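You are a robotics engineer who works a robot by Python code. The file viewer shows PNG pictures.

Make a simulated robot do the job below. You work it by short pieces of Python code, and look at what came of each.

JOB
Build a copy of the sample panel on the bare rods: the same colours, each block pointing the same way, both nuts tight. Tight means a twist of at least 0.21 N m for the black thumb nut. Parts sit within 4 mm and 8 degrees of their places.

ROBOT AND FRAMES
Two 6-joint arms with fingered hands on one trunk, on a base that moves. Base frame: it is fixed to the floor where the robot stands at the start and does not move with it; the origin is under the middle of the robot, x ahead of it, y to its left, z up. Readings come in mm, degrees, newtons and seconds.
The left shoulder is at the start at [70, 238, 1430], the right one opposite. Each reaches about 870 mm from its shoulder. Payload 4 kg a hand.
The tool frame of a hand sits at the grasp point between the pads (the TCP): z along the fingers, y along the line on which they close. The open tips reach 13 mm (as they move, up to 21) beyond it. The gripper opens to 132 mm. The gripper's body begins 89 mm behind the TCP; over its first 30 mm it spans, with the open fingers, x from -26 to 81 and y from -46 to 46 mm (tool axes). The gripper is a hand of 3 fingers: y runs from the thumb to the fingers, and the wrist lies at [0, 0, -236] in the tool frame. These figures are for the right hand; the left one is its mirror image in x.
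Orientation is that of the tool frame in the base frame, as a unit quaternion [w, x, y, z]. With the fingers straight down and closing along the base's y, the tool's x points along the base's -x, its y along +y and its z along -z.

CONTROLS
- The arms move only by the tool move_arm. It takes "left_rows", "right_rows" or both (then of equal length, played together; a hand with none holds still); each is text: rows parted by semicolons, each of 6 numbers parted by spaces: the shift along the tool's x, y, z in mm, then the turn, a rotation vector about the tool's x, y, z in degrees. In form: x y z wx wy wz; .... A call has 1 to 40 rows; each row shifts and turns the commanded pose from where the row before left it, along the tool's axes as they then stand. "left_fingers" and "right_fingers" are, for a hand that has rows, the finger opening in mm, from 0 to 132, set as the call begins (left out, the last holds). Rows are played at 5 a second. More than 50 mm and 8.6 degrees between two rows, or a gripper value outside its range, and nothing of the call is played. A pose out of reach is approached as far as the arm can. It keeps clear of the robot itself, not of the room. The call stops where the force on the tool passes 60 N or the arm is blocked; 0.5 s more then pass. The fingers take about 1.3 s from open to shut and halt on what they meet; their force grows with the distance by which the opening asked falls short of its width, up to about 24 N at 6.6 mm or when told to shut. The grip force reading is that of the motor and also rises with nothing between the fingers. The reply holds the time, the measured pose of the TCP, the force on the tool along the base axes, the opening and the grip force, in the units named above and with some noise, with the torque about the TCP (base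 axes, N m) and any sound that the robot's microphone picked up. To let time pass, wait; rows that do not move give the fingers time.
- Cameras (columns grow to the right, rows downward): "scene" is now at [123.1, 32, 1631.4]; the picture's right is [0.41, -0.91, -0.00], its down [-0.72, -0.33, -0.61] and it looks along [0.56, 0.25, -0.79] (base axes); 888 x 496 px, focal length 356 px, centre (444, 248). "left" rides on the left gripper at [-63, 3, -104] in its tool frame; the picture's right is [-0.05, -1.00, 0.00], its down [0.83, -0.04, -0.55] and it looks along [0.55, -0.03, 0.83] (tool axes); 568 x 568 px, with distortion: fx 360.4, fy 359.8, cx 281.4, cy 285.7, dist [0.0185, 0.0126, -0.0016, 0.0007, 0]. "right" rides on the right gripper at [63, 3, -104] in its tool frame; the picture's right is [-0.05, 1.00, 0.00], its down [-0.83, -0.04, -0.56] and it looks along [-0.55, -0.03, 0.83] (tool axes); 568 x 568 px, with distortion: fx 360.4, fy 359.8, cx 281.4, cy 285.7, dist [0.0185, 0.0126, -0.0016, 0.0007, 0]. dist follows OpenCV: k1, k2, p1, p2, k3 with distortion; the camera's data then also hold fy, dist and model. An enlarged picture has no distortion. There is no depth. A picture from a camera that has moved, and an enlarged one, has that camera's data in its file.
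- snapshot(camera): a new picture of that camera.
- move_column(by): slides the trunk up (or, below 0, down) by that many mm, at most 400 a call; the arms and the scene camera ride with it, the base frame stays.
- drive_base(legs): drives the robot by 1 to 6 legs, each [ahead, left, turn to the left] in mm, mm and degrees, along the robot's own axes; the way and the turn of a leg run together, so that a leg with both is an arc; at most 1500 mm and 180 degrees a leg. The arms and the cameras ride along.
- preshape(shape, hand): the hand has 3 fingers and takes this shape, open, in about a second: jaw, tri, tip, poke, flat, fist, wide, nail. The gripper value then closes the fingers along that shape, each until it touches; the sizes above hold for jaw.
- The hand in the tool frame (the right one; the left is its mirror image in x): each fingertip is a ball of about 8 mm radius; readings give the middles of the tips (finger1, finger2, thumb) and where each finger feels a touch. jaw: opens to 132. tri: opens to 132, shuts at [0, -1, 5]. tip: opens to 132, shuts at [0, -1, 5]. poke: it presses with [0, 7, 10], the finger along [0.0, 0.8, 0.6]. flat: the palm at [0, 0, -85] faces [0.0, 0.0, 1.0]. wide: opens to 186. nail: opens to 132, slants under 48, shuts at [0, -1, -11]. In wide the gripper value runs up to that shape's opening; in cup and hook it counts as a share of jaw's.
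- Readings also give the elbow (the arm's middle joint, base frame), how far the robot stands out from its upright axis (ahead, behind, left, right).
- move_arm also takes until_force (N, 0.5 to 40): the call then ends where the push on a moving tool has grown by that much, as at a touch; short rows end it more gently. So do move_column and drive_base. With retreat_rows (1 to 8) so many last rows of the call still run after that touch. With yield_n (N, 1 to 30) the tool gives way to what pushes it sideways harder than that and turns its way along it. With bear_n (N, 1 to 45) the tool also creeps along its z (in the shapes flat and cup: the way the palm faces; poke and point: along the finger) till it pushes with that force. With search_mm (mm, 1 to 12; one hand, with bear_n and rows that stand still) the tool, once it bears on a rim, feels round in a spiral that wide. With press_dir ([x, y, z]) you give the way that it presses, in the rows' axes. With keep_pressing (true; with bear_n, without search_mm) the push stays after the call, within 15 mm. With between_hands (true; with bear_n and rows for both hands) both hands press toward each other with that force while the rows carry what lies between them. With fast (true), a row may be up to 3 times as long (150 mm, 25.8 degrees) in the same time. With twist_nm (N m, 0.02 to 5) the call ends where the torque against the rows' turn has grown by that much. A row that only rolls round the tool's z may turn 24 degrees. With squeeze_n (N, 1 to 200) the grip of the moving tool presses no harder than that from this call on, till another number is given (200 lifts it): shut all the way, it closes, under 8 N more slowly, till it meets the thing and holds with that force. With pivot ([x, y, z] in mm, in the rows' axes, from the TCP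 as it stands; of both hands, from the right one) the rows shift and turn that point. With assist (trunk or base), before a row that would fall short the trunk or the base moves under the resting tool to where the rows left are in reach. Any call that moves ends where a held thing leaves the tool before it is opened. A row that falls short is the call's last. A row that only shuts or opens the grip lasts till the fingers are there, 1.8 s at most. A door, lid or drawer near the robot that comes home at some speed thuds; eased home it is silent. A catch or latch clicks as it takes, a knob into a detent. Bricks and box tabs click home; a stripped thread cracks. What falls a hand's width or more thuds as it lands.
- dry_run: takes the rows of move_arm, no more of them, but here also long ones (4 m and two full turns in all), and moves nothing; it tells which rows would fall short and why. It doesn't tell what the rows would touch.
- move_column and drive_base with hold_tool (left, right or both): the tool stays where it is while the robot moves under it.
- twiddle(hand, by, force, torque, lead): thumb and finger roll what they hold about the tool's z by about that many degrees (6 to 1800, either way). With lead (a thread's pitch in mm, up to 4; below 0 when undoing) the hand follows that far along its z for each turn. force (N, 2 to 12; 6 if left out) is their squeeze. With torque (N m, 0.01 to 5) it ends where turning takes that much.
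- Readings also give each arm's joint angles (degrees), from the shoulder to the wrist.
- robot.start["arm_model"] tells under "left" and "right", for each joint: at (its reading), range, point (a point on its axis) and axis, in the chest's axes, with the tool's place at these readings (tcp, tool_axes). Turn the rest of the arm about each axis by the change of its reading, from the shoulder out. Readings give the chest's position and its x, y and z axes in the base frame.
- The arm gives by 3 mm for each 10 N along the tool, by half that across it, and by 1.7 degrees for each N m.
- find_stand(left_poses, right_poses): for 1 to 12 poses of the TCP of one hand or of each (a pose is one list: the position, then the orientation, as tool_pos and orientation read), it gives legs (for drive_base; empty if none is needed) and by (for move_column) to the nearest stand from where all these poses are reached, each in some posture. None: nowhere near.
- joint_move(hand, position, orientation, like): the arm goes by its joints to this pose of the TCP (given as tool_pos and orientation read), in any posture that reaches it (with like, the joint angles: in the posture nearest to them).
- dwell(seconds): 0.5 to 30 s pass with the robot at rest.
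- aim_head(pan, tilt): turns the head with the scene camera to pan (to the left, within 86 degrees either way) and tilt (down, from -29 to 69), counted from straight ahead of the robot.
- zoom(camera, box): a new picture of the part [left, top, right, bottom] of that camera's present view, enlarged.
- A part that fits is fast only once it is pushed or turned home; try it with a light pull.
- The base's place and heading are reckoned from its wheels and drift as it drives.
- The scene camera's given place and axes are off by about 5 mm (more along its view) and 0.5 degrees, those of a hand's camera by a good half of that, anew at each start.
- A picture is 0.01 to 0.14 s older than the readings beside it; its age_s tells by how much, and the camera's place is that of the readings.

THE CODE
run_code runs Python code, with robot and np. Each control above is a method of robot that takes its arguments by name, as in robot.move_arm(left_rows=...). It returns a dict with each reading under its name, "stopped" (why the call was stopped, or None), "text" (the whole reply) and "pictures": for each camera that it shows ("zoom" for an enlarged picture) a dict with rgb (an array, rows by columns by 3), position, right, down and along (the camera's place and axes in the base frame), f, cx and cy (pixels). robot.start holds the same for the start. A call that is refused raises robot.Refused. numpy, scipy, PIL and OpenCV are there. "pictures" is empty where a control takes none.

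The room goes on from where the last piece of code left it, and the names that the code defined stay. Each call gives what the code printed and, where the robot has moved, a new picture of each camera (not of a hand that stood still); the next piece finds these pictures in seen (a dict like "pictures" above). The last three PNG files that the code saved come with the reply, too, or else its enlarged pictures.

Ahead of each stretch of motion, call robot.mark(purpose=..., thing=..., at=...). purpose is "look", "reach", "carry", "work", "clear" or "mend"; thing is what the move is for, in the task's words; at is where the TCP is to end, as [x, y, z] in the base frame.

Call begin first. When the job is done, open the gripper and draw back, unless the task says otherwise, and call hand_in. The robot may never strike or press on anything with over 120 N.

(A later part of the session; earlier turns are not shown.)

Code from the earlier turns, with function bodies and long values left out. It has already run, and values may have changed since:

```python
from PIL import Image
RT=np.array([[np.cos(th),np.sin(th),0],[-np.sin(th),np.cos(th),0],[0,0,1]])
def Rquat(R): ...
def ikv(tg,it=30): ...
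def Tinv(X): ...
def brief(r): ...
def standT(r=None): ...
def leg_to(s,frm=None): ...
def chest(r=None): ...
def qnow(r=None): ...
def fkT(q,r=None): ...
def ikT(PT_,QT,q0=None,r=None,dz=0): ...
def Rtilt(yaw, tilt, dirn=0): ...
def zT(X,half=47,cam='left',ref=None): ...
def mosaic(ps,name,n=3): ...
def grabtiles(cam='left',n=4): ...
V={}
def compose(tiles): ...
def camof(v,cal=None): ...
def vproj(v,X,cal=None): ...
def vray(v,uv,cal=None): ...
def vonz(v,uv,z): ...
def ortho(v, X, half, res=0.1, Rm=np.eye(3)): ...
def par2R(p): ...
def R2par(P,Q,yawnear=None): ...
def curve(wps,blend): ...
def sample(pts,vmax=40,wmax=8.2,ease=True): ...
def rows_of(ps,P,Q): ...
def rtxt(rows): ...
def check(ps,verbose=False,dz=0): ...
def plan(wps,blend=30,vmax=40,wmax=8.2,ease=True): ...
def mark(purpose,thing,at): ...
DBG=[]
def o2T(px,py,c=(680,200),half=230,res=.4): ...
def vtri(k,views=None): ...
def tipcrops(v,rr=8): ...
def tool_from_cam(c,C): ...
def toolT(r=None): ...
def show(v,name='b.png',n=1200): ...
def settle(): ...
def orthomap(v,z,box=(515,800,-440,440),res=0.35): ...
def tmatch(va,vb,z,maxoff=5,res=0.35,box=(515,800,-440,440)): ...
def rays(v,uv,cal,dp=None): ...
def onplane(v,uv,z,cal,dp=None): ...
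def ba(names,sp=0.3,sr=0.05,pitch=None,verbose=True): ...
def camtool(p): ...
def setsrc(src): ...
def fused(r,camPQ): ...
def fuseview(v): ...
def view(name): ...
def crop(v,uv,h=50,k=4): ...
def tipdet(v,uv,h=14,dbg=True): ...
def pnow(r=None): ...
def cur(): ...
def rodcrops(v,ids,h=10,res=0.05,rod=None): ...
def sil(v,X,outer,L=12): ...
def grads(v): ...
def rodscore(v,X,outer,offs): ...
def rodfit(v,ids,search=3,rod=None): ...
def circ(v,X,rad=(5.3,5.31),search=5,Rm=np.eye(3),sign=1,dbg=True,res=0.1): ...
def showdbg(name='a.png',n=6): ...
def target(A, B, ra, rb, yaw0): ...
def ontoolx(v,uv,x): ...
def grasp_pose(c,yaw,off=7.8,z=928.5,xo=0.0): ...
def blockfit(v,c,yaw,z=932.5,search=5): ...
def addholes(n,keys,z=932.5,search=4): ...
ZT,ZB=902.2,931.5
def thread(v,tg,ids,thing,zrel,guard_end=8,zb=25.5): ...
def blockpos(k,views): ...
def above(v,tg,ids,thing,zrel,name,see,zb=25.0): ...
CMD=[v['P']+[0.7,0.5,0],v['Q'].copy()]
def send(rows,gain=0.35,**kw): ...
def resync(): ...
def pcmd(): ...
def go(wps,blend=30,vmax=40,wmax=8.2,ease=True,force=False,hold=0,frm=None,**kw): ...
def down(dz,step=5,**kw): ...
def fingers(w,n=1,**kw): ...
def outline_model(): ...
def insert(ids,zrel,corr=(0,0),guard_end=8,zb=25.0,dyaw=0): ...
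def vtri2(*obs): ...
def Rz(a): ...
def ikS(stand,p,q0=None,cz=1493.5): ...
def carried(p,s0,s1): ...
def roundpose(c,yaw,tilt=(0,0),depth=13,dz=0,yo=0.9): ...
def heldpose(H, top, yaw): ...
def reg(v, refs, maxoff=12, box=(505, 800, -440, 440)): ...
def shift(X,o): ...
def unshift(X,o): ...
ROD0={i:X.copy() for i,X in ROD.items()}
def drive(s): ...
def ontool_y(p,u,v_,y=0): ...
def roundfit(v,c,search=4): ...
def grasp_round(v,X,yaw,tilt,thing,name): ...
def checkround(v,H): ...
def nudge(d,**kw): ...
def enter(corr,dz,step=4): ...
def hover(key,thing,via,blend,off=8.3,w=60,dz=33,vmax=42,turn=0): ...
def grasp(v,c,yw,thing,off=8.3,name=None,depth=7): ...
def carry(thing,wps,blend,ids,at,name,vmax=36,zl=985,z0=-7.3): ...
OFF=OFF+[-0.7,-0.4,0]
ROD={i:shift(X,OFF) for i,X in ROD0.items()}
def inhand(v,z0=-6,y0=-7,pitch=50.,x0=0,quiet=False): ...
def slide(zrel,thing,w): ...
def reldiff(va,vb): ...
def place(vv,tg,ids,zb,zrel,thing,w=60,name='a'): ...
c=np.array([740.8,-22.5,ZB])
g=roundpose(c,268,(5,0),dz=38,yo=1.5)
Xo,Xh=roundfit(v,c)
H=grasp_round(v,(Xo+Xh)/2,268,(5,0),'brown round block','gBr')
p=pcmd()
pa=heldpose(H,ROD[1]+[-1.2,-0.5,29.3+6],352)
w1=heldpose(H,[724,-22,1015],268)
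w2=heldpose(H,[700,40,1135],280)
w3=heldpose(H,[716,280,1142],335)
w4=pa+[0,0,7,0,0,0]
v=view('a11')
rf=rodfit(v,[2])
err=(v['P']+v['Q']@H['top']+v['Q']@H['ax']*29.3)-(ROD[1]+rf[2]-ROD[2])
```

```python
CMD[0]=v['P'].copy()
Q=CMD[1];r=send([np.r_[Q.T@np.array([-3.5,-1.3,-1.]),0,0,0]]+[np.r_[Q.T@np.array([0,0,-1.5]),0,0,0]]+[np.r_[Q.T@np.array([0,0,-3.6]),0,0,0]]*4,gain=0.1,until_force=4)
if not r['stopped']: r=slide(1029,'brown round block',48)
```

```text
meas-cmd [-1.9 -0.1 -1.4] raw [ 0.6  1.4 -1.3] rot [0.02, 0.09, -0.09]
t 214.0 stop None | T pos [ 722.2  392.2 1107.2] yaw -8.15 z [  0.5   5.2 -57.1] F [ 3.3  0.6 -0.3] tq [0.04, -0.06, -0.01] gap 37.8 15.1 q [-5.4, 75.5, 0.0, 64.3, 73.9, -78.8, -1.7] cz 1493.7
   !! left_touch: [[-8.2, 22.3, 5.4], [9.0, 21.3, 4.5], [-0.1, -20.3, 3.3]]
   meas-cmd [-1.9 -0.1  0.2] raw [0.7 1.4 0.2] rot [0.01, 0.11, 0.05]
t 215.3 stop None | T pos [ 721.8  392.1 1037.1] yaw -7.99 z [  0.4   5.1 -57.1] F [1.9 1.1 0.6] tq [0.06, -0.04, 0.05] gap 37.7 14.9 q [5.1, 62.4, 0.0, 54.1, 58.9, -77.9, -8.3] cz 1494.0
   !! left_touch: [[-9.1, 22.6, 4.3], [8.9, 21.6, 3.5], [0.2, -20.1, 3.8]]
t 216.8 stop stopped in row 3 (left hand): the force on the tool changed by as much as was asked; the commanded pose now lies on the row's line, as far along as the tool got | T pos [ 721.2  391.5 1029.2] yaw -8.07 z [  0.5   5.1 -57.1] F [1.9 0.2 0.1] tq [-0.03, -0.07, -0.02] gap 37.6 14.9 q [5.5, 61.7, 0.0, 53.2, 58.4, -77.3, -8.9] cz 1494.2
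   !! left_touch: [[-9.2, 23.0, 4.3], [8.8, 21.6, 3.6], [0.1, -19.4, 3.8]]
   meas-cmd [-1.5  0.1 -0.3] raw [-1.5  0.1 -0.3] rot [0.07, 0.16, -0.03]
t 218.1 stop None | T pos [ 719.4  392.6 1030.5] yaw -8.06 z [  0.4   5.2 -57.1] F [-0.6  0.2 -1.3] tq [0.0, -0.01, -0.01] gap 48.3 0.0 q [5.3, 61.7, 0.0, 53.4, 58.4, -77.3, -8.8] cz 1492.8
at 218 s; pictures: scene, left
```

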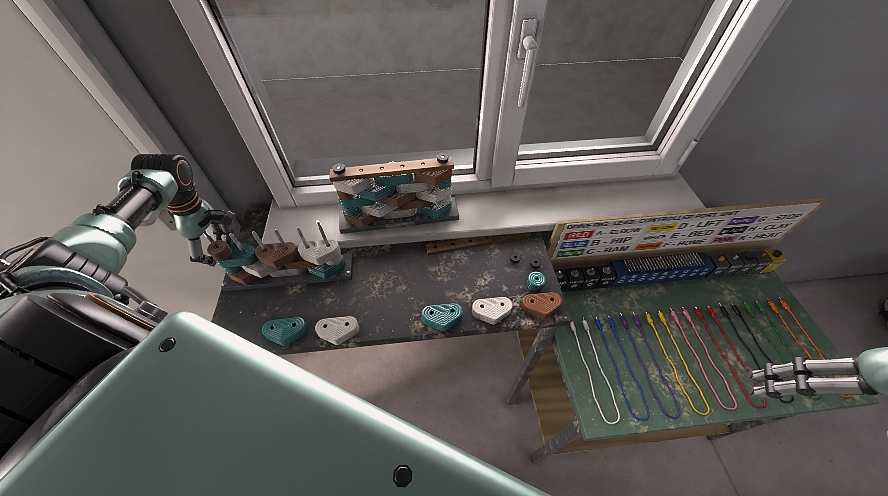

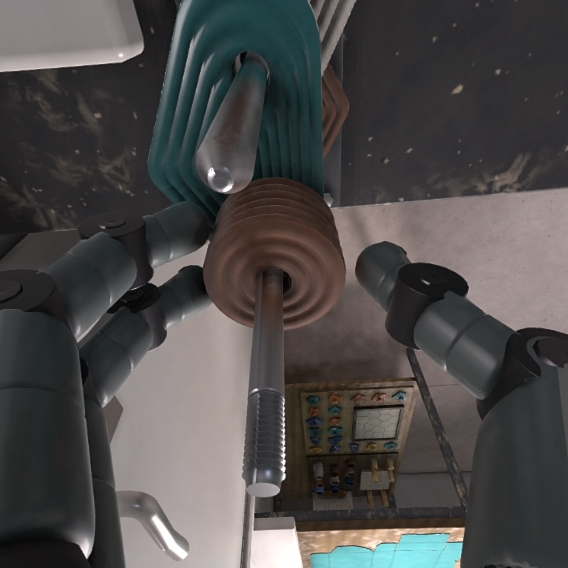

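```python
p=pcmd()
v,c,yw=hover('W4','white block',[[p[0]+1,p[1],1126,*p[3:]],[705,230,1126,310,0,2],[650,20,1085,250,2,-1],[562,-205,985,190,0,0]],[14,60,60,25]);showdbg()
```

```text
margins [58.3  4.6 44.3 86.8  3.6 29.5] rows 25 
   meas-cmd [29.7 81.  36.5] raw [29.5 81.1 36.5] rot [0.09, -0.09, 21.03]
t 223.6 stop None | T pos [ 578.1 -164.7 1001.1] yaw -159.14 z [ -0.    0.2 -57.3] F [-0.6 -0.4  0.5] tq [-0.01, 0.0, -0.01] gap 59.5 0.1 q [17.8, -9.4, 0.0, 84.1, -9.2, -101.8, -127.5] cz 1493.2
   !! left hand out of reach, approached as far as the arm can: row 22 (row 22: the arm would meet the robot's body; short by 6.0 mm and 1.0 degrees)
block [ 557.8 -246.5  931.5] pitch 50.00 yaw 179.85
shift [1.5 0.  0. ] [ 577.7 -165.5 1001.   200.9    0.1    0.1]
at 224 s; pictures: scene, left, a.png
```

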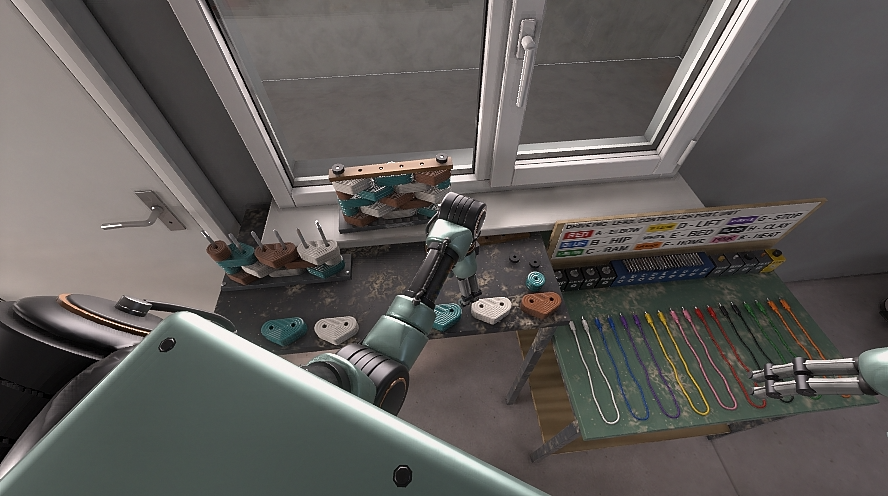

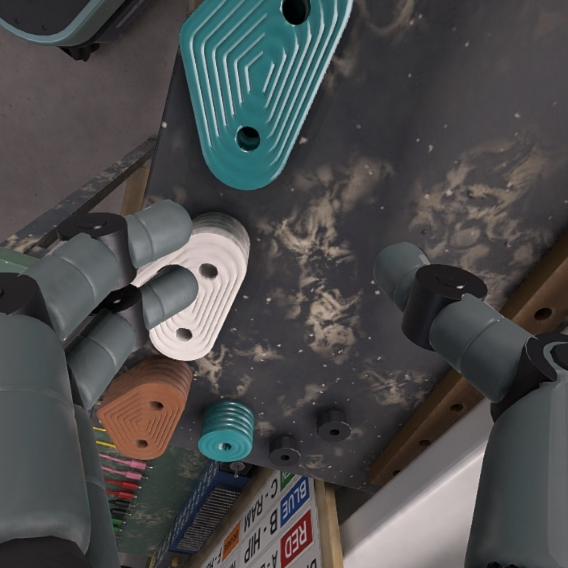

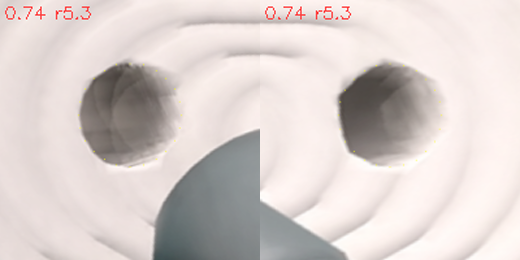

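```python
resync()
def poselist(p): return [float(x) for x in Tinv(p[:3])]+Rquat(RT.T@par2R(np.array(list(p)+[0]*(6-len(p)),float)))
g1=grasp_pose(c,yw,8.3,965);g2=grasp_pose(c,yw,8.3,922);g3=grasp_pose(c,yw,8.3,1040)
r=robot.find_stand(left_poses=[poselist(g) for g in (g1,g2,g3)]);print(r['text'] if isinstance(r,dict) else r)
def dry(ps):
    r=robot.dry_run(left_rows=rtxt(rows_of(ps,*CMD)));return r
r=dry([np.array(g1),np.array(g2)]);print({k:v for k,v in r.items() if k!='pictures'})
s0=standT();print(s0)
for t in (-10,-12,-14):
    s1=(s0[0],s0[1],s0[2]+t);print(t,carried(pcmd(),s0,s1),[ikS(s1,g)[0].round(0) for g in (g2,g3)])
    ps=[carried(g,s1,s0) for g in (g1,g2,g3)];print(dry(ps)['text'])
```

```text
legs: [[75.0, -150.0, 0.0]]
by: 0.0
{'stopped': None, 'text': "left hand would fall short: row 1, 2 (row 1: the arm would meet the robot's body; short by 90.0 mm and 20.0 degrees; no clear posture reaches the last pose from here; it does with the base 0.0 mm ahead and -100.0 to the left; it does with the tool turned by [-14.0, 7.0, 0.0] degrees about the base axes; with assist the robot looks for a place from which the rows are in reach)\nleft fingertips at the last pose, as now bent (base frame): [[561.0, -49.0, 918.0], [569.0, -72.0, 918.0], [637.0, -35.0, 920.0]]", 'left hand would fall short': "row 1, 2 (row 1: the arm would meet the robot's body; short by 90.0 mm and 20.0 degrees; no clear posture reaches the last pose from here; it does with the base 0.0 mm ahead and -100.0 to the left; it does with the tool turned by [-14.0, 7.0, 0.0] degrees about the base axes; with assist the robot looks for a place from which the rows are in reach)", 'left fingertips at the last pose, as now bent (base frame)': [[561.0, -49.0, 918.0], [569.0, -72.0, 918.0], [637.0, -35.0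, 920.0]]}
[ 47.5 -53.1 -30.7]
-10 [ 550.2 -255.8 1001.   190.9    0.1    0.1] [array([  17.,   -8.,   71.,   -7.,  -88., -137.]), array([  18.,  -10.,   91.,  -10., -109., -140.])]
every row is in reach
left fingertips at the last pose, as now bent (base frame): [[556.0, 38.0, 1036.0], [568.0, 17.0, 1036.0], [628.0, 65.0, 1037.0]]
-12 [ 542.8 -273.2 1001.   188.9    0.1    0.1] [array([  15.,   -6.,   74.,   -5.,  -89., -136.]), array([  17.,   -7.,   93.,   -8., -110., -138.])]
every row is in reach
left fingertips at the last pose, as now bent (base frame): [[553.0, 55.0, 1036.0], [565.0, 35.0, 1036.0], [624.0, 84.0, 1037.0]]
-14 [ 534.8 -290.4 1001.   186.9    0.1    0.1] [array([  14.,   -3.,   76.,   -3.,  -90., -135.]), array([  15.,   -5.,   95.,   -5., -110., -136.])]
every row is in reach
left fingertips at the last pose, as now bent (base frame): [[550.0, 72.0, 1036.0], [563.0, 52.0, 1036.0], [620.0, 104.0, 1037.0]]
at 224 s; pictures: scene
```

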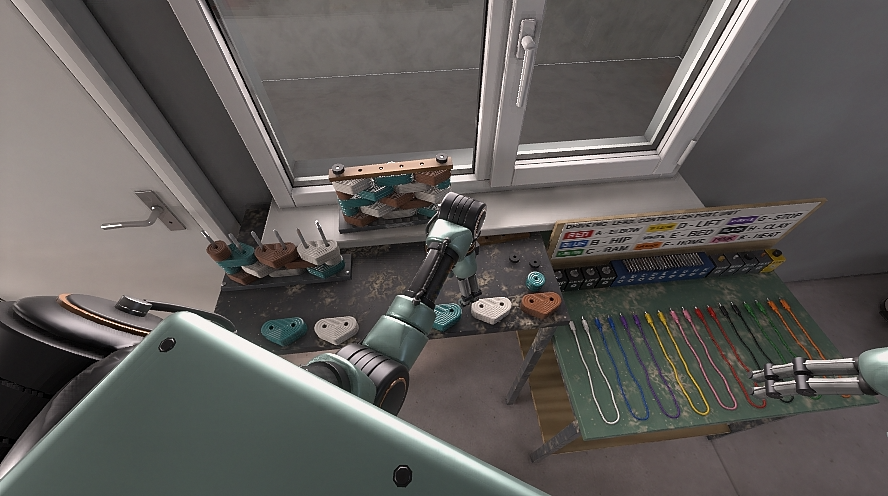

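```python
def go(wps,blend=30,vmax=40,wmax=8.2,ease=True,force=False,hold=0,frm=None,**kw):
    P,Q=CMD
    ps=sample(curve([R2par(P,Q)]+list(wps),blend),vmax,wmax,ease)
    if not check(ps) and not force: raise RuntimeError('path out of limits')
    rows=rows_of(ps,P,Q)
    t=robot.dry_run(left_rows=rtxt(rows[:40]))['text']
    if 'every row is in reach' not in t and not force: raise RuntimeError(t)
    return send(rows+[np.zeros(6)]*hold,**kw)
V['pW4']['off']=OFF+[1,0,0];V['far1']=V['pW4']
g=grasp_pose(c,yw,8.3,965);mark('reach','white block',g)
r=drive((s0[0],s0[1],s0[2]-11))
v=view('q1');OFF=reg(v,['far1','v1','v2'],10);v['off']=OFF.copy()
v,c,yw=hover('W4','white block',[],[]);showdbg()
```

```text
leg [  0.   0. -11.]
t 225.3 stop None | T pos [ 546.9 -264.4 1001.7] yaw -169.86 z [  0.    0.2 -57.3] F [ 0.4 -0.  -0.8] tq [0.01, 0.01, -0.01] gap 59.5 0.1 q [17.8, -9.4, 0.0, 84.1, -9.2, -101.9, -127.5] cz 1493.3
stand [ 50.  -54.6 -41.6]
reg [0.9, -0.75, 0.01] n 26 of 32 sd [0.2 0.4] at [ 658.8 -294.5]
margins [ 81.9  14.5  61.3 155.8  14.7  34.7] rows 3 
   meas-cmd [-0.4  3.  -1.3] raw [-0.4  3.  -1.3] rot [0.09, 0.23, 0.0]
t 226.4 stop None | T pos [ 549.6 -242.3  962.5] yaw -179.91 z [ -0.3   0.2 -57.3] F [-0.8 -0.9  0.3] tq [-0.02, 0.01, 0.0] gap 59.5 0.0 q [15.0, -6.5, 0.0, 81.5, -6.2, -96.6, -137.4] cz 1494.4
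block [ 558.3 -246.   931.5] pitch 50.00 yaw 180.10
shift [ 0.1 -0.5  0. ] [ 549.5 -242.5  963.2  180.1   -0.2    0.1]
at 226 s; pictures: scene, right, left, a.png
```

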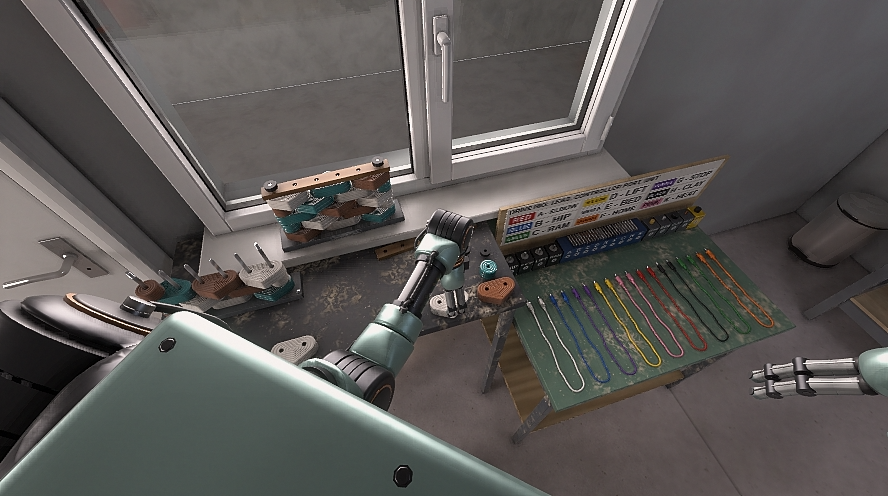

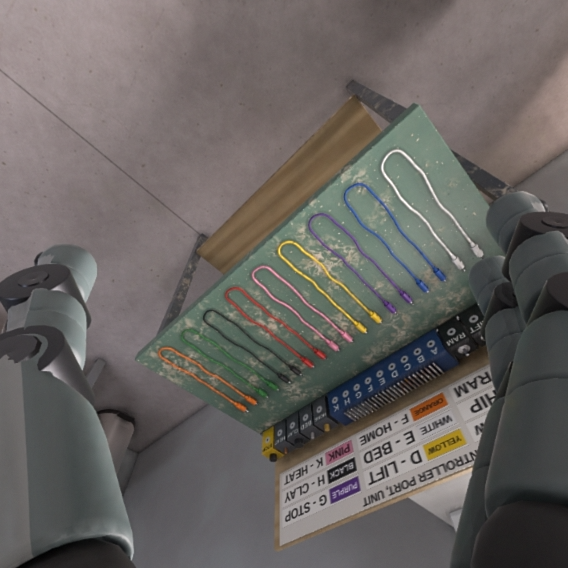

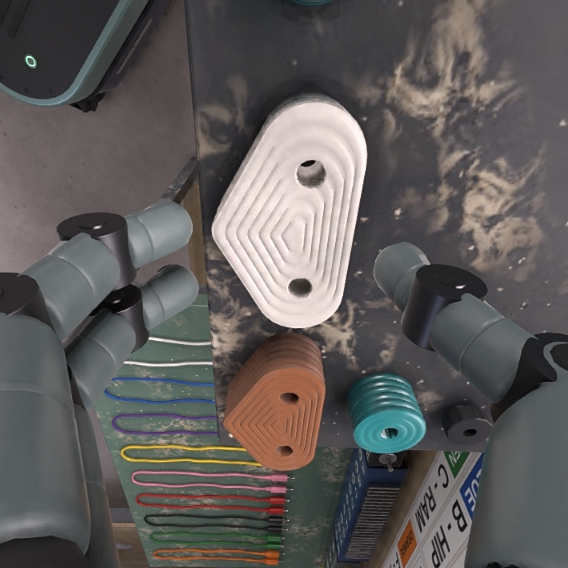

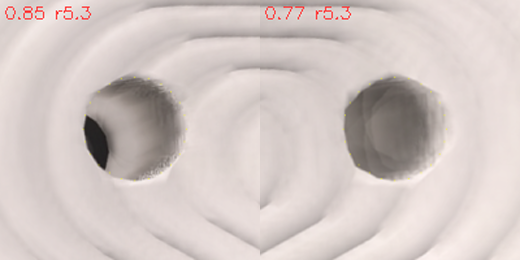

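```python
A,B=grasp(v,c,yw,'white block',name='gW4')
tests=[('(4,5)Bk',[732,217,1112,360]),('via',[676,198,1114,360]),('T2',[548,250,922,180]),('T2h',[548,250,1000,180]),('(2,3)F',[716,317,1112,180]),('(2,3)Fl',[716,317,1030,180]),('W2',[537,127,922,180]),('W2h',[537,127,1000,180]),('v12',[674,338,1130,180]),('(1,2)F',[716,367,1128,180]),('(1,2)Fl',[716,367,1060,180]),('T4',[545,-123,922,180]),('T4h',[545,-123,990,180]),('(3,4)Bk',[732,267,1112,360])]
out=[]
for hd in (-34,-37,-40,-43):
    for X in (-20,0,20):
        for Y in (60,90,120,150):
            m_=[]
            for nm,p in tests:
                q,e,el,wr=ikS((X,Y,hd),p);m_.append(min(-99 if e>1 else 99,(80-q[1])/2,q[1]+9,(q[2]-20)/2,q[4]+115,q[5]+172))
            out.append((round(float(min(m_)),1),tests[int(np.argmin(m_))][0],(X,Y,hd)))
for o in sorted(out,reverse=True)[:6]: print(o)
SA2=sorted(out,reverse=True)[0][2]
for nm,p in tests: print(nm,ikS(SA2,p)[0].round(0))
DBG.clear();Image.fromarray(V['gW4']['rgb'][::4,::4]).save('a.png')
```

```text
margins [ 81.4  16.6  64.2 157.9  19.7  34.7] rows 5 
   meas-cmd [ 0.7 -1.   0.7] raw [ 0.4  0.7 -0. ] rot [0.17, 0.17, 0.05]
t 228.3 stop None | T pos [ 551.9 -246.9  925. ] yaw -179.75 z [ -0.2   0.3 -57.3] F [0.2 0.3 0.5] tq [-0.03, -0.03, 0.01] gap 59.5 0.0 q [16.3, -6.1, 0.0, 72.8, -5.8, -89.3, -136.5] cz 1494.4
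   meas-cmd [ 0.7 -0.6  0.4] raw [ 0.7  0.7 -0.1] rot [0.11, 0.13, 0.03]
t 229.3 stop None | T pos [ 552.2 -246.8  924.9] yaw -179.75 z [ -0.2   0.3 -57.3] F [-0.5 -0.4 -0.4] tq [-0.02, 0.0, -0.04] gap 49.5 17.0 q [16.3, -6.1, 0.0, 72.8, -5.8, -89.3, -136.5] cz 1494.4
   !! left_touch: [[-8.9, 29.0, 5.1], [9.2, 27.4, 4.7], [0.5, -25.4, 2.9]]
holes in hand [-26.5  -6.8  -7.1] [23.5 -6.6 -7.1]
(0.7, 'T4h', (-20, 90, -37))
(-1.3, 'T4h', (-20, 120, -37))
(-1.9, 'v12', (-20, 60, -37))
(-1.9, 'T4', (-20, 150, -40))
(-2.0, 'T4h', (0, 60, -34))
(-2.2, '(1,2)Fl', (-20, 60, -34))
(4,5)Bk [  32.   41.   65.   34. -102.   21.]
via [  21.   43.   83.   41. -106.   32.]
T2 [ -11.   40.   89.   40.  -78. -144.]
T2h [ -16.   53.  102.   51.  -81. -133.]
(2,3)F [  18.   56.   69.   52.  -96. -160.]
(2,3)Fl [  19.   48.   58.   45.  -87. -166.]
W2 [   1.   20.   88.   20.  -89. -144.]
W2h [   1.   25.  101.   26. -101. -138.]
v12 [  -3.   74.   83.   74.  -85. -150.]
(1,2)F [  13.   64.   67.   61.  -93. -163.]
(1,2)Fl [  15.   56.   59.   54.  -87. -168.]
T4 [  34.   -7.   44.   -6.  -79. -138.]
T4h [  31.   -8.   61.   -7.  -93. -139.]
(3,4)Bk [  28.   47.   65.   41. -100.   19.]
at 229 s; pictures: scene, left, a.png
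```

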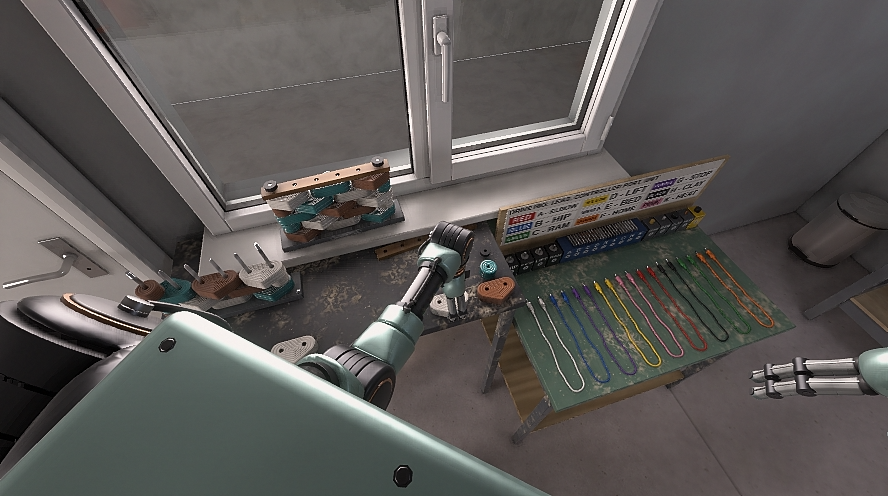

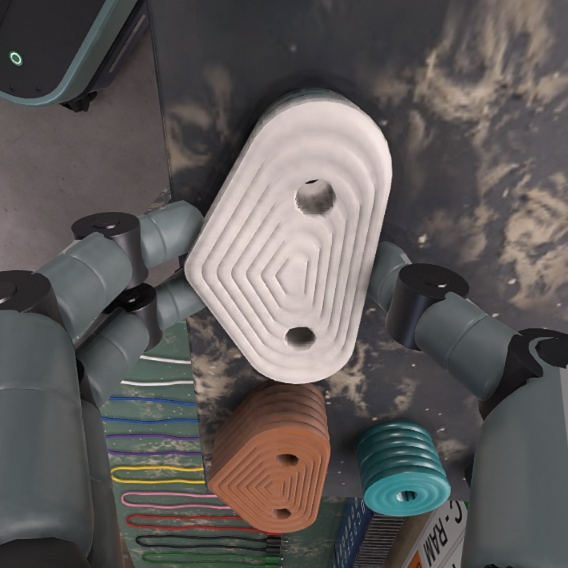

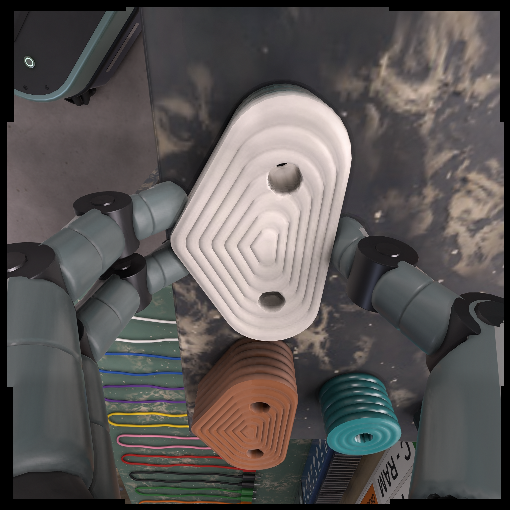

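```python
SA2=(-20,90,-37)
pre=carried([662,196,1124,360,0,0],SA2,standT());print(pre)
p=pcmd();mark('carry','white block',[732,217,1030])
r=go([[p[0],p[1],990,p[3],0,0],[670,-130,1080,268,0,0],pre],blend=[30,60],vmax=36)
r=drive(SA2)
v=view('h12');OFF=reg(v,['v1','v2','v3','a3'],12);v['off']=OFF.copy();ROD={i:shift(X,OFF) for i,X in ROD0.items()}
A2,B2=inhand(v);rf=rodfit(v,[5,6]);showdbg();print(R2par(v['P'],v['Q']))
```

```text
[ 738.3   -3.6 1124.   355.4    0.     0. ]
margins [ 81.8  16.6  53.6 120.3   3.6  35.1] rows 24 
   meas-cmd [1.3 0.2 0.4] raw [ 1.8  1.2 -0.2] rot [-0.05, -0.09, -0.15]
t 235.1 stop None | T pos [ 739.    -3.5 1124. ] yaw -4.75 z [  0.1  -0.1 -57.3] F [-0.2  0.3 -2.3] tq [0.02, -0.01, -0.02] gap 49.3 16.9 q [19.5, 44.6, 0.0, 86.9, 43.9, -107.1, 34.5] cz 1493.1
   !! left_touch: [[-9.0, 29.0, 5.2], [9.1, 27.3, 4.6], [-0.3, -25.8, 4.2]]
leg [-145.8   67.5    4.6]
t 237.0 stop None | T pos [ 661.6  199.3 1125.3] yaw -0.16 z [  0.1  -0.2 -57.3] F [ 0.2 -0.6 -1.1] tq [-0.01, 0.01, -0.04] gap 48.7 16.7 q [19.3, 44.7, 0.0, 87.1, 44.0, -107.1, 34.6] cz 1494.0
stand [-22.2  92.1 -37. ]
   !! left_touch: [[-9.1, 27.8, 4.6], [8.8, 26.7, 5.0], [0.5, -27.2, 4.0]]
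reg [0.22, -1.93, -0.24] n 33 of 40 sd [0.3 0.2] at [614.6 156.7]
holes in hand [-25.8  -7.2  -5.7] [24.2 -7.  -5.7]
rod 5 [ 724.5  193.1 1080.9] d [0.6, 1.0] score 0.39
rod 6 [ 723.9  142.7 1098.3] d [0.2, 0.65] score 0.35
[ 662.4  199.6 1125.4  359.8    0.1   -0.1]
at 237 s; pictures: scene, right, left, a.png
```

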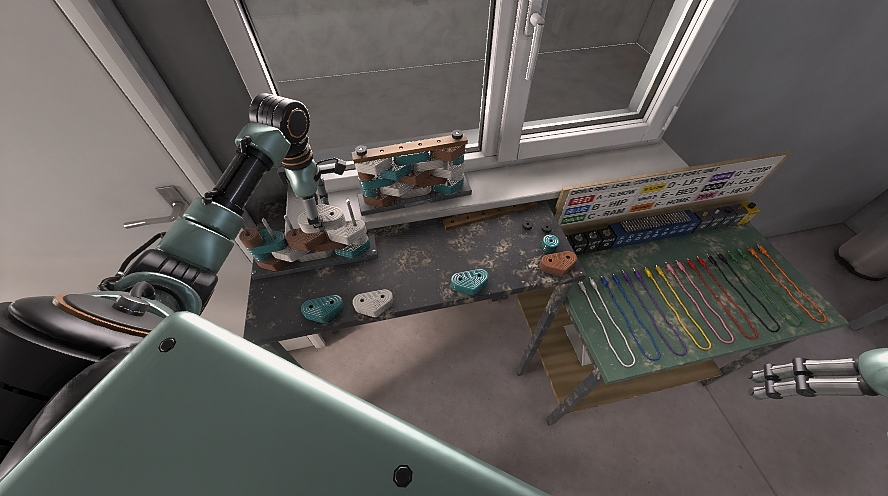

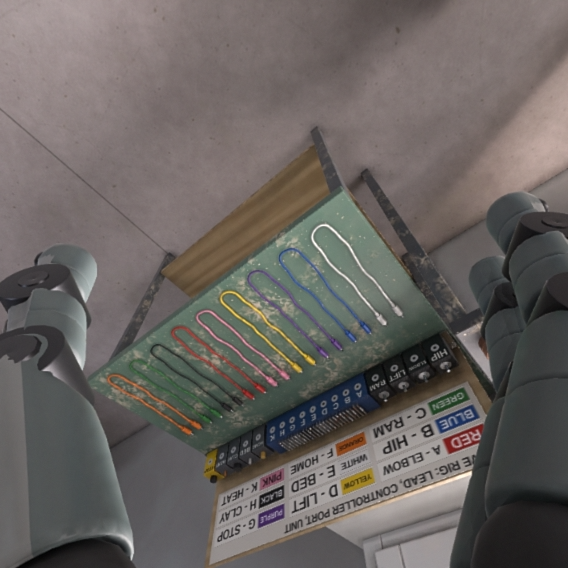

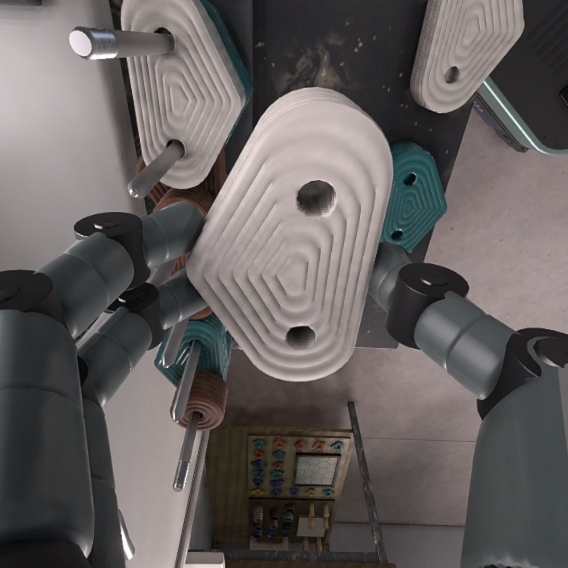

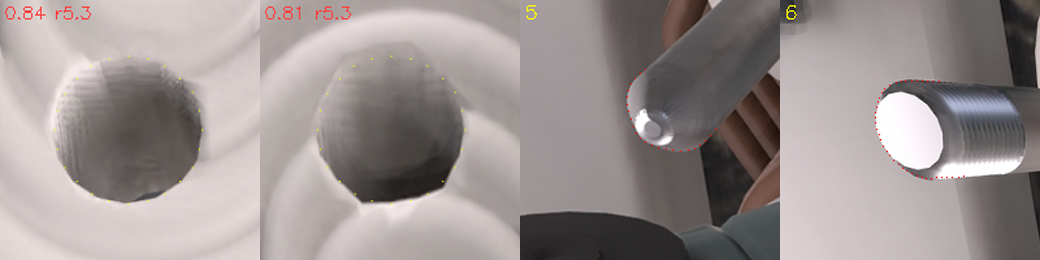

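```python
d=np.mean([rf[i]-ROD[i] for i in rf],0);OFF=OFF+[d[0],d[1],0.1];ROD={i:shift(X,OFF) for i,X in ROD0.items()}
tg=target((A+A2)/2,(B+B2)/2,ROD[4],ROD[5],360);print(tg)
def place(vv,tg,ids,zb,zrel,thing,w=60,name='a'):
    top=max(ROD[i][2] for i in ids);low=min(ROD[i][2] for i in ids)
    mark('carry',thing,[tg[0],tg[1],zrel])
    z=max(min(CMD[0][2],top+zb+11),top+zb+8)
    r=go([[tg[0],tg[1],z,tg[2],0,0],[tg[0],tg[1],top+zb+4.5,tg[2],0,0]],blend=4,vmax=26)
    v2=view(name);e=v2['P'][:2]-np.array(tg[:2])-0.8*reldiff(vv,v2)
    print('offset above the rods',e)
    corr=-0.7*e if np.linalg.norm(e)>0.8 else np.zeros(2)
    if np.linalg.norm(e)>4.5: raise RuntimeError('far off')
    r=enter(corr,CMD[0][2]-(low+zb-10))
    Image.fromarray(v2['rgb'][::6,::6]).save('a.png')
    if r['stopped']: return r
    return slide(zrel,thing,w)
r=place(v,tg,[4,5],23.5,1031.5,'white block',name='a12')
```

```text
(np.float64(731.3958560806326), np.float64(219.06919762137318), np.float64(360.0593862122395))
margins [ 87.4  63.   60.3 121.7   8.2 139.6] rows 5 
   meas-cmd [ 2.5 -3.4 -0.4] raw [ 3.3 -2.3 -1. ] rot [-0.03, -0.05, -0.36]
t 238.5 stop None | T pos [ 733.7  215.8 1108.1] yaw -0.32 z [  0.1  -0.1 -57.3] F [-0.1  0.3 -1.8] tq [-0.02, -0.01, 0.01] gap 48.6 16.9 q [33.6, 40.2, 0.0, 63.0, 33.4, -101.6, 19.4] cz 1493.5
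   !! left_touch: [[-8.7, 27.6, 4.7], [8.8, 27.1, 5.4], [-0.1, -26.8, 4.9]]
texture 11 [-0.2 -0.8] [0.2 0.1]
offset above the rods [ 2.6 -2.8]
   meas-cmd [ 0.9 -3.1 -0.2] raw [ 2.6 -3.2 -0.9] rot [0.05, -0.02, -0.27]
t 240.0 stop None | T pos [ 730.9  216.4 1093.5] yaw -0.32 z [  0.    0.  -57.3] F [ 0.5 -0.3 -1.9] tq [0.0, -0.02, -0.03] gap 48.6 17.5 q [31.9, 40.0, 0.0, 62.9, 33.6, -99.9, 19.5] cz 1493.5
   !! left_touch: [[-8.3, 28.9, 4.8], [9.3, 26.4, 5.6], [0.2, -27.2, 3.1]]
   meas-cmd [ 0.7 -1.  -2.5] raw [ 2.3 -1.3 -3.2] rot [0.1, 0.07, -0.17]
t 241.1 stop None | T pos [ 730.9  217.6 1036.2] yaw -0.23 z [ -0.1   0.1 -57.3] F [ 0.1 -0.3 -1.6] tq [0.0, -0.01, 0.01] gap 48.6 16.9 q [31.6, 36.8, 0.0, 54.4, 30.7, -91.6, 16.4] cz 1494.5
   !! left_touch: [[-9.7, 27.6, 4.7], [9.2, 27.1, 5.5], [0.4, -26.4, 4.1]]
t 242.3 stop stopped in row 2 (left hand): the force on the tool changed by as much as was asked; the commanded pose now lies on the row's line, as far along as the tool got | T pos [ 731.3  217.9 1033.6] yaw -0.23 z [  0.    0.  -57.3] F [-0.1  0.5 -1.7] tq [0.04, 0.02, 0.01] gap 48.6 17.1 q [31.6, 36.6, 0.0, 53.9, 30.6, -91.0, 16.2] cz 1494.5
   !! left_touch: [[-8.2, 28.1, 4.5], [9.4, 27.3, 5.0], [-0.6, -26.6, 4.9]]
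   meas-cmd [ 0.1 -0.   0.6] raw [ 0.1 -0.   0.6] rot [-0.01, -0.03, 0.01]
t 243.4 stop None | T pos [ 730.4  217.9 1035. ] yaw -0.23 z [  0.    0.  -57.3] F [-0.5  0.4 -0.4] tq [-0.01, -0.01, 0.01] gap 59.7 0.1 q [31.7, 36.6, 0.0, 53.8, 30.6, -91.0, 16.2] cz 1492.6
at 243 s; pictures: scene, left, a.png
```

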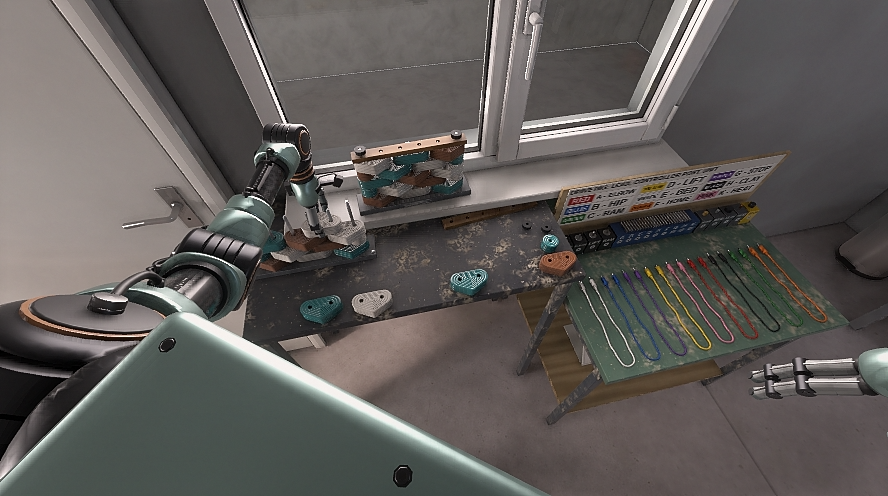

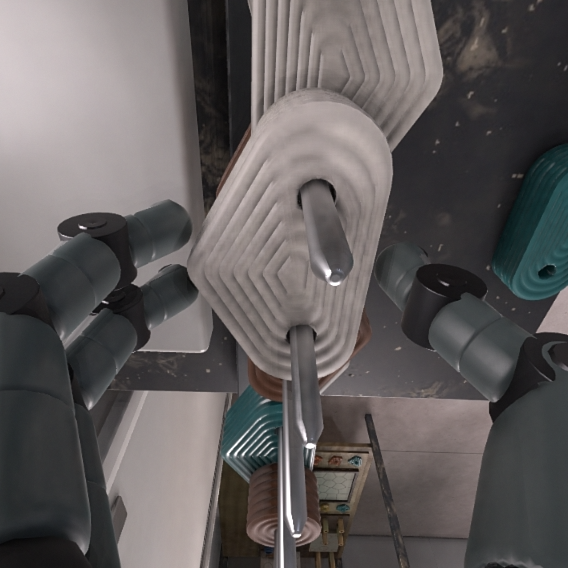

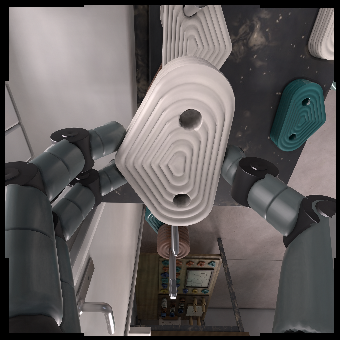

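```python
p=pcmd()
v,c,yw=hover('T2','teal block',[[p[0],p[1],1110,360,0,0],[650,225,1105,330,0,0],[555,248,1000,205,0,0]],[14,30,25]);showdbg()
```

```text
margins [ 52.6  60.7  44.8 110.9  11.9  33.1] rows 25 
   meas-cmd [ 1.5 -0.4  1.1] raw [ 1.5 -0.4  1.1] rot [0.02, 0.29, 0.24]
t 249.5 stop None | T pos [550.4 250.  965.2] yaw -179.75 z [ -0.3   0.1 -57.3] F [-0.4  0.  -0.1] tq [0.03, 0.01, 0.04] gap 59.7 0.0 q [-12.6, 46.8, 0.0, 95.0, 46.2, -81.0, -139.1] cz 1493.1
block [556.2 250.7 931.5] pitch 49.96 yaw 181.22
shift [-1.4 -0.7  0. ] [550.8 251.1 965.6 180.2  -0.3   0. ]
at 250 s; pictures: scene, left, a.png
```

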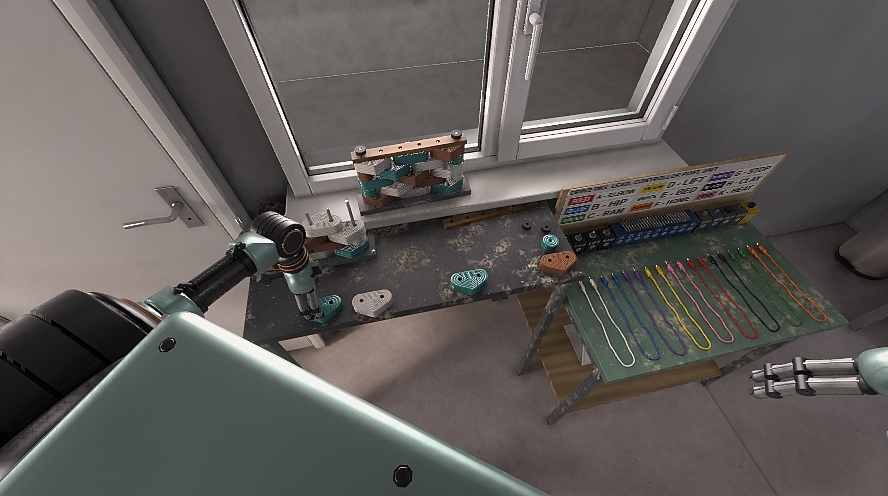

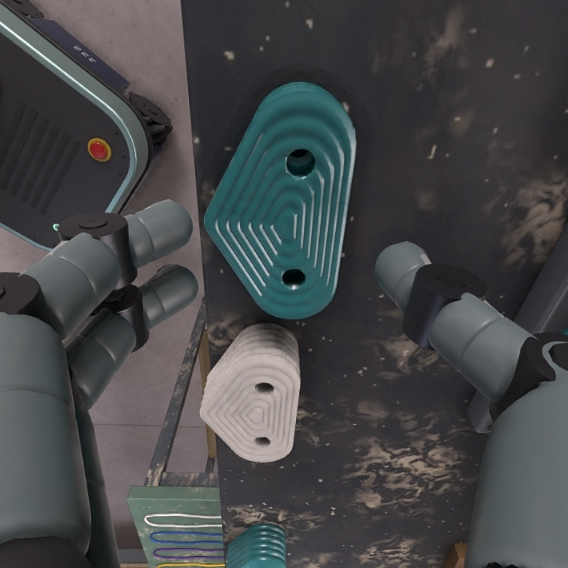

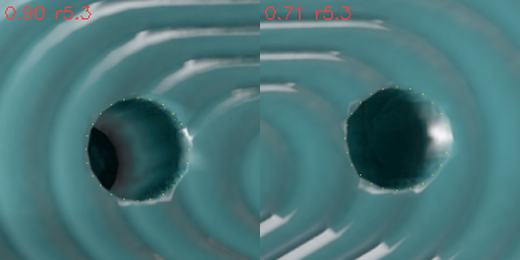

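```python
A,B=grasp(v,c,yw,'teal block',name='gT2')
v,A2,B2,d=carry('teal block',[[618,262,1075,180,0,0],[648,278,1111,180,0,0],[672,289,1114,180,0,0]],[25,35,12],[2,3],[717,318,1032],'h13',zl=980)
showdbg();tg=target(A2,B2,ROD[2]+d,ROD[3]+d,180);print(tg,target(A,B,ROD[2]+d,ROD[3]+d,180))
```

```text
margins [ 53.5  63.3  49.5 118.7  34.2  29.3] rows 6 
   meas-cmd [-0.4 -0.2 -1.2] raw [ 0.4 -0.4 -0.6] rot [-0.07, -0.02, -0.09]
t 251.6 stop None | T pos [547.5 249.9 923.5] yaw -178.92 z [  0.    0.  -57.3] F [-0.2 -0.6  0.3] tq [-0.01, 0.03, 0.0] gap 59.7 0.1 q [-11.0, 40.4, 0.0, 88.6, 40.6, -77.8, -142.7] cz 1493.1
   meas-cmd [-0.1  0.  -1.1] raw [ 0.5 -0.3 -0.9] rot [-0.04, 0.0, -0.05]
t 252.6 stop None | T pos [547.5 250.1 923.1] yaw -178.92 z [  0.    0.  -57.3] F [ 1.1 -0.8  0.3] tq [0.0, 0.02, 0.04] gap 49.6 17.0 q [-11.0, 40.4, 0.0, 88.6, 40.6, -77.8, -142.7] cz 1493.1
   !! left_touch: [[-9.0, 27.7, 4.7], [8.9, 28.4, 4.2], [0.4, -26.5, 3.6]]
holes in hand [-25.5  -6.9  -9.8] [24.5 -7.2 -9.8]
margins [ 52.6  66.2  46.  102.1  20.3  23. ] rows 8 
   meas-cmd [ 0.2 -0.8  0. ] raw [ 1.1 -0.9 -0.1] rot [-0.07, -0.09, 0.34]
t 254.8 stop None | T pos [ 671.9  288.5 1113.2] yaw -179.59 z [  0.2  -0.  -57.3] F [ 0.4  0.5 -2. ] tq [0.01, -0.01, 0.01] gap 49.4 16.8 q [7.8, 60.6, 0.0, 83.4, 60.0, -94.3, -148.4] cz 1493.2
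   !! left_touch: [[-7.8, 27.4, 4.4], [9.5, 28.9, 4.8], [0.3, -27.1, 3.7]]
holes in hand [-25.4  -7.2  -9.5] [24.6 -7.4 -9.5]
rod 2 [ 724.7  341.4 1080.9] d [-0.1, -1.45] score 0.34
rod 3 [ 724.6  291.4 1080.9] d [-0.1, -1.45] score 0.26
[ 672.2  288.2 1114.   180.3    0.1   -0.1]
(np.float64(717.296199977927), np.float64(316.05226727746543), np.float64(179.6296699571683)) (np.float64(717.5849111367767), np.float64(315.9705279854477), np.float64(179.5723753426453))
at 255 s; pictures: scene, left, a.png
```

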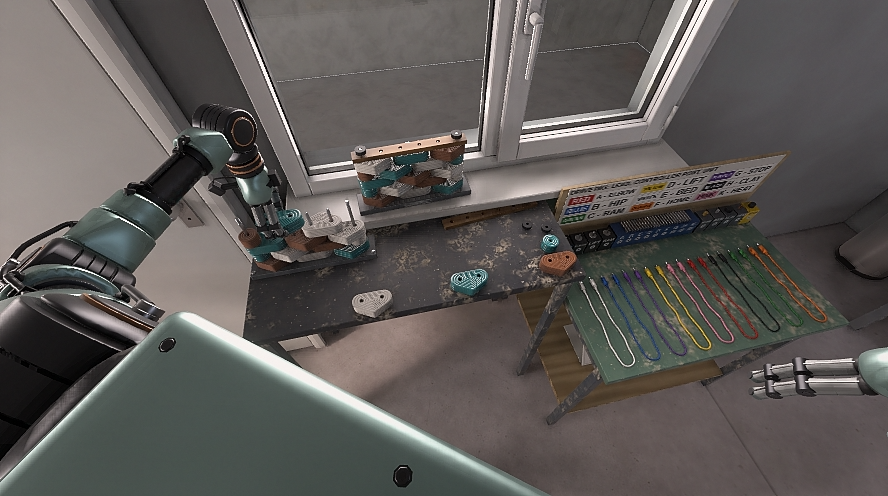

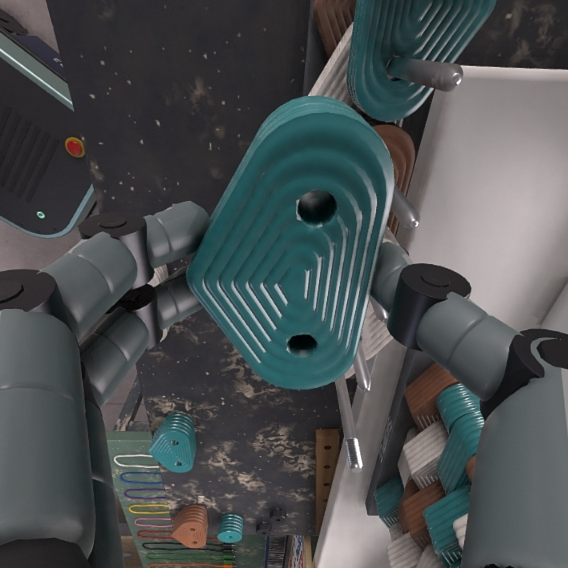

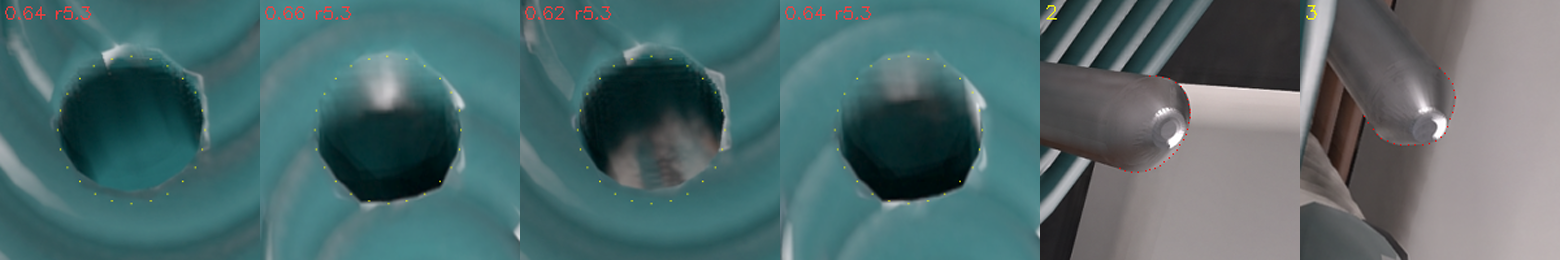

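```python
r=place(v,(717.4,317.2,179.8),[2,3],22,1031,'teal block',name='a13')
if r['left_finger_gap']>55:
    p=pcmd()
    v,c,yw=hover('W2','white block',[[p[0],p[1],1110,180,0,0],[650,270,1105,180,0,0],[545,140,1000,180,0,0]],[14,30,25]);showdbg()
```

```text
margins [ 76.3  77.9  63.9 105.9  18.5   9.7] rows 4 
   meas-cmd [-1.9  0.8  1.2] raw [-1.1  0.5  1. ] rot [-0.06, -0.0, 0.03]
t 256.7 stop None | T pos [ 716.7  317.9 1107.8] yaw 179.84 z [  0.    0.  -57.3] F [-0.2 -0.5 -1.9] tq [-0.03, -0.01, 0.04] gap 49.3 16.5 q [18.9, 55.8, 0.0, 67.9, 51.9, -95.6, -161.3] cz 1493.3
   !! left_touch: [[-8.6, 26.7, 4.9], [8.4, 28.7, 5.0], [-0.3, -27.6, 2.7]]
texture 69 [-0.  -0.1] [0.6 0.4]
offset above the rods [-1.9  0.9]
   meas-cmd [-0.6  0.2  0.9] raw [-0.4  0.2  1.1] rot [-0.1, 0.05, 0.03]
t 258.0 stop None | T pos [ 718.3  317.9 1093.2] yaw 179.84 z [ -0.1  -0.1 -57.3] F [ 0.9 -0.7 -2.2] tq [0.03, 0.0, -0.03] gap 49.3 17.1 q [19.6, 54.1, 0.0, 65.7, 50.0, -94.3, -162.6] cz 1493.3
   !! left_touch: [[-9.2, 27.0, 5.3], [8.6, 27.3, 5.7], [-0.7, -26.7, 3.3]]
   meas-cmd [ 0.4 -1.   1.1] raw [ 0.4 -1.1  1.5] rot [-0.04, 0.09, 0.03]
t 259.1 stop None | T pos [ 719.   315.6 1039.4] yaw 179.84 z [ -0.1  -0.1 -57.3] F [-0.5 -0.4 -2.2] tq [-0.02, 0.01, 0.02] gap 49.3 17.0 q [20.7, 48.9, 0.0, 57.9, 44.9, -88.4, -166.7] cz 1493.4
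   !! left_touch: [[-8.7, 27.1, 4.8], [8.7, 27.9, 4.6], [-0.4, -27.2, 2.7]]
   meas-cmd [-0.4 -0.9  0. ] raw [-0.4 -1.1  0.5] rot [-0.04, 0.01, 0.01]
t 259.9 stop None | T pos [ 718.1  315.7 1030.4] yaw 179.84 z [  0.    0.  -57.3] F [-0.3  0.   0.2] tq [-0.04, -0.01, -0.01] gap 48.8 16.6 q [20.8, 48.2, 0.0, 56.6, 44.3, -87.2, -167.3] cz 1493.4
   !! left_touch: [[-10.1, 27.1, 5.1], [9.6, 28.0, 5.3], [0.7, -26.5, 4.9]]
   meas-cmd [-1.6 -0.2 -0.8] raw [-1.6 -0.4 -0.4] rot [0.01, -0.02, 0.01]
t 261.1 stop None | T pos [ 716.8  316.5 1029.3] yaw 179.84 z [  0.    0.  -57.3] F [-0.3  0.7  0.3] tq [-0.02, -0.02, -0.03] gap 58.7 0.0 q [20.9, 48.1, 0.0, 56.3, 44.1, -87.1, -167.5] cz 1493.7
margins [ 67.2  46.3  45.2 105.7  16.1   5.7] rows 11 
   meas-cmd [-1.4  0.1 -2. ] raw [-1.  -0.8 -1.1] rot [0.02, 0.04, -0.08]
t 264.4 stop None | T pos [536.4 128.5 961.7] yaw 179.84 z [ -0.1   0.1 -57.3] F [0.1 0.3 0.2] tq [0.02, 0.02, 0.01] gap 59.2 0.1 q [0.8, 23.1, 0.0, 94.5, 23.2, -94.9, -141.3] cz 1493.2
block [546.1 127.3 931.5] pitch 50.15 yaw 180.01
shift [ 0.4 -1.1  0. ] [536.1 128.5 962.5 179.9  -0.    0. ]
at 264 s; pictures: scene, left, a.png
```

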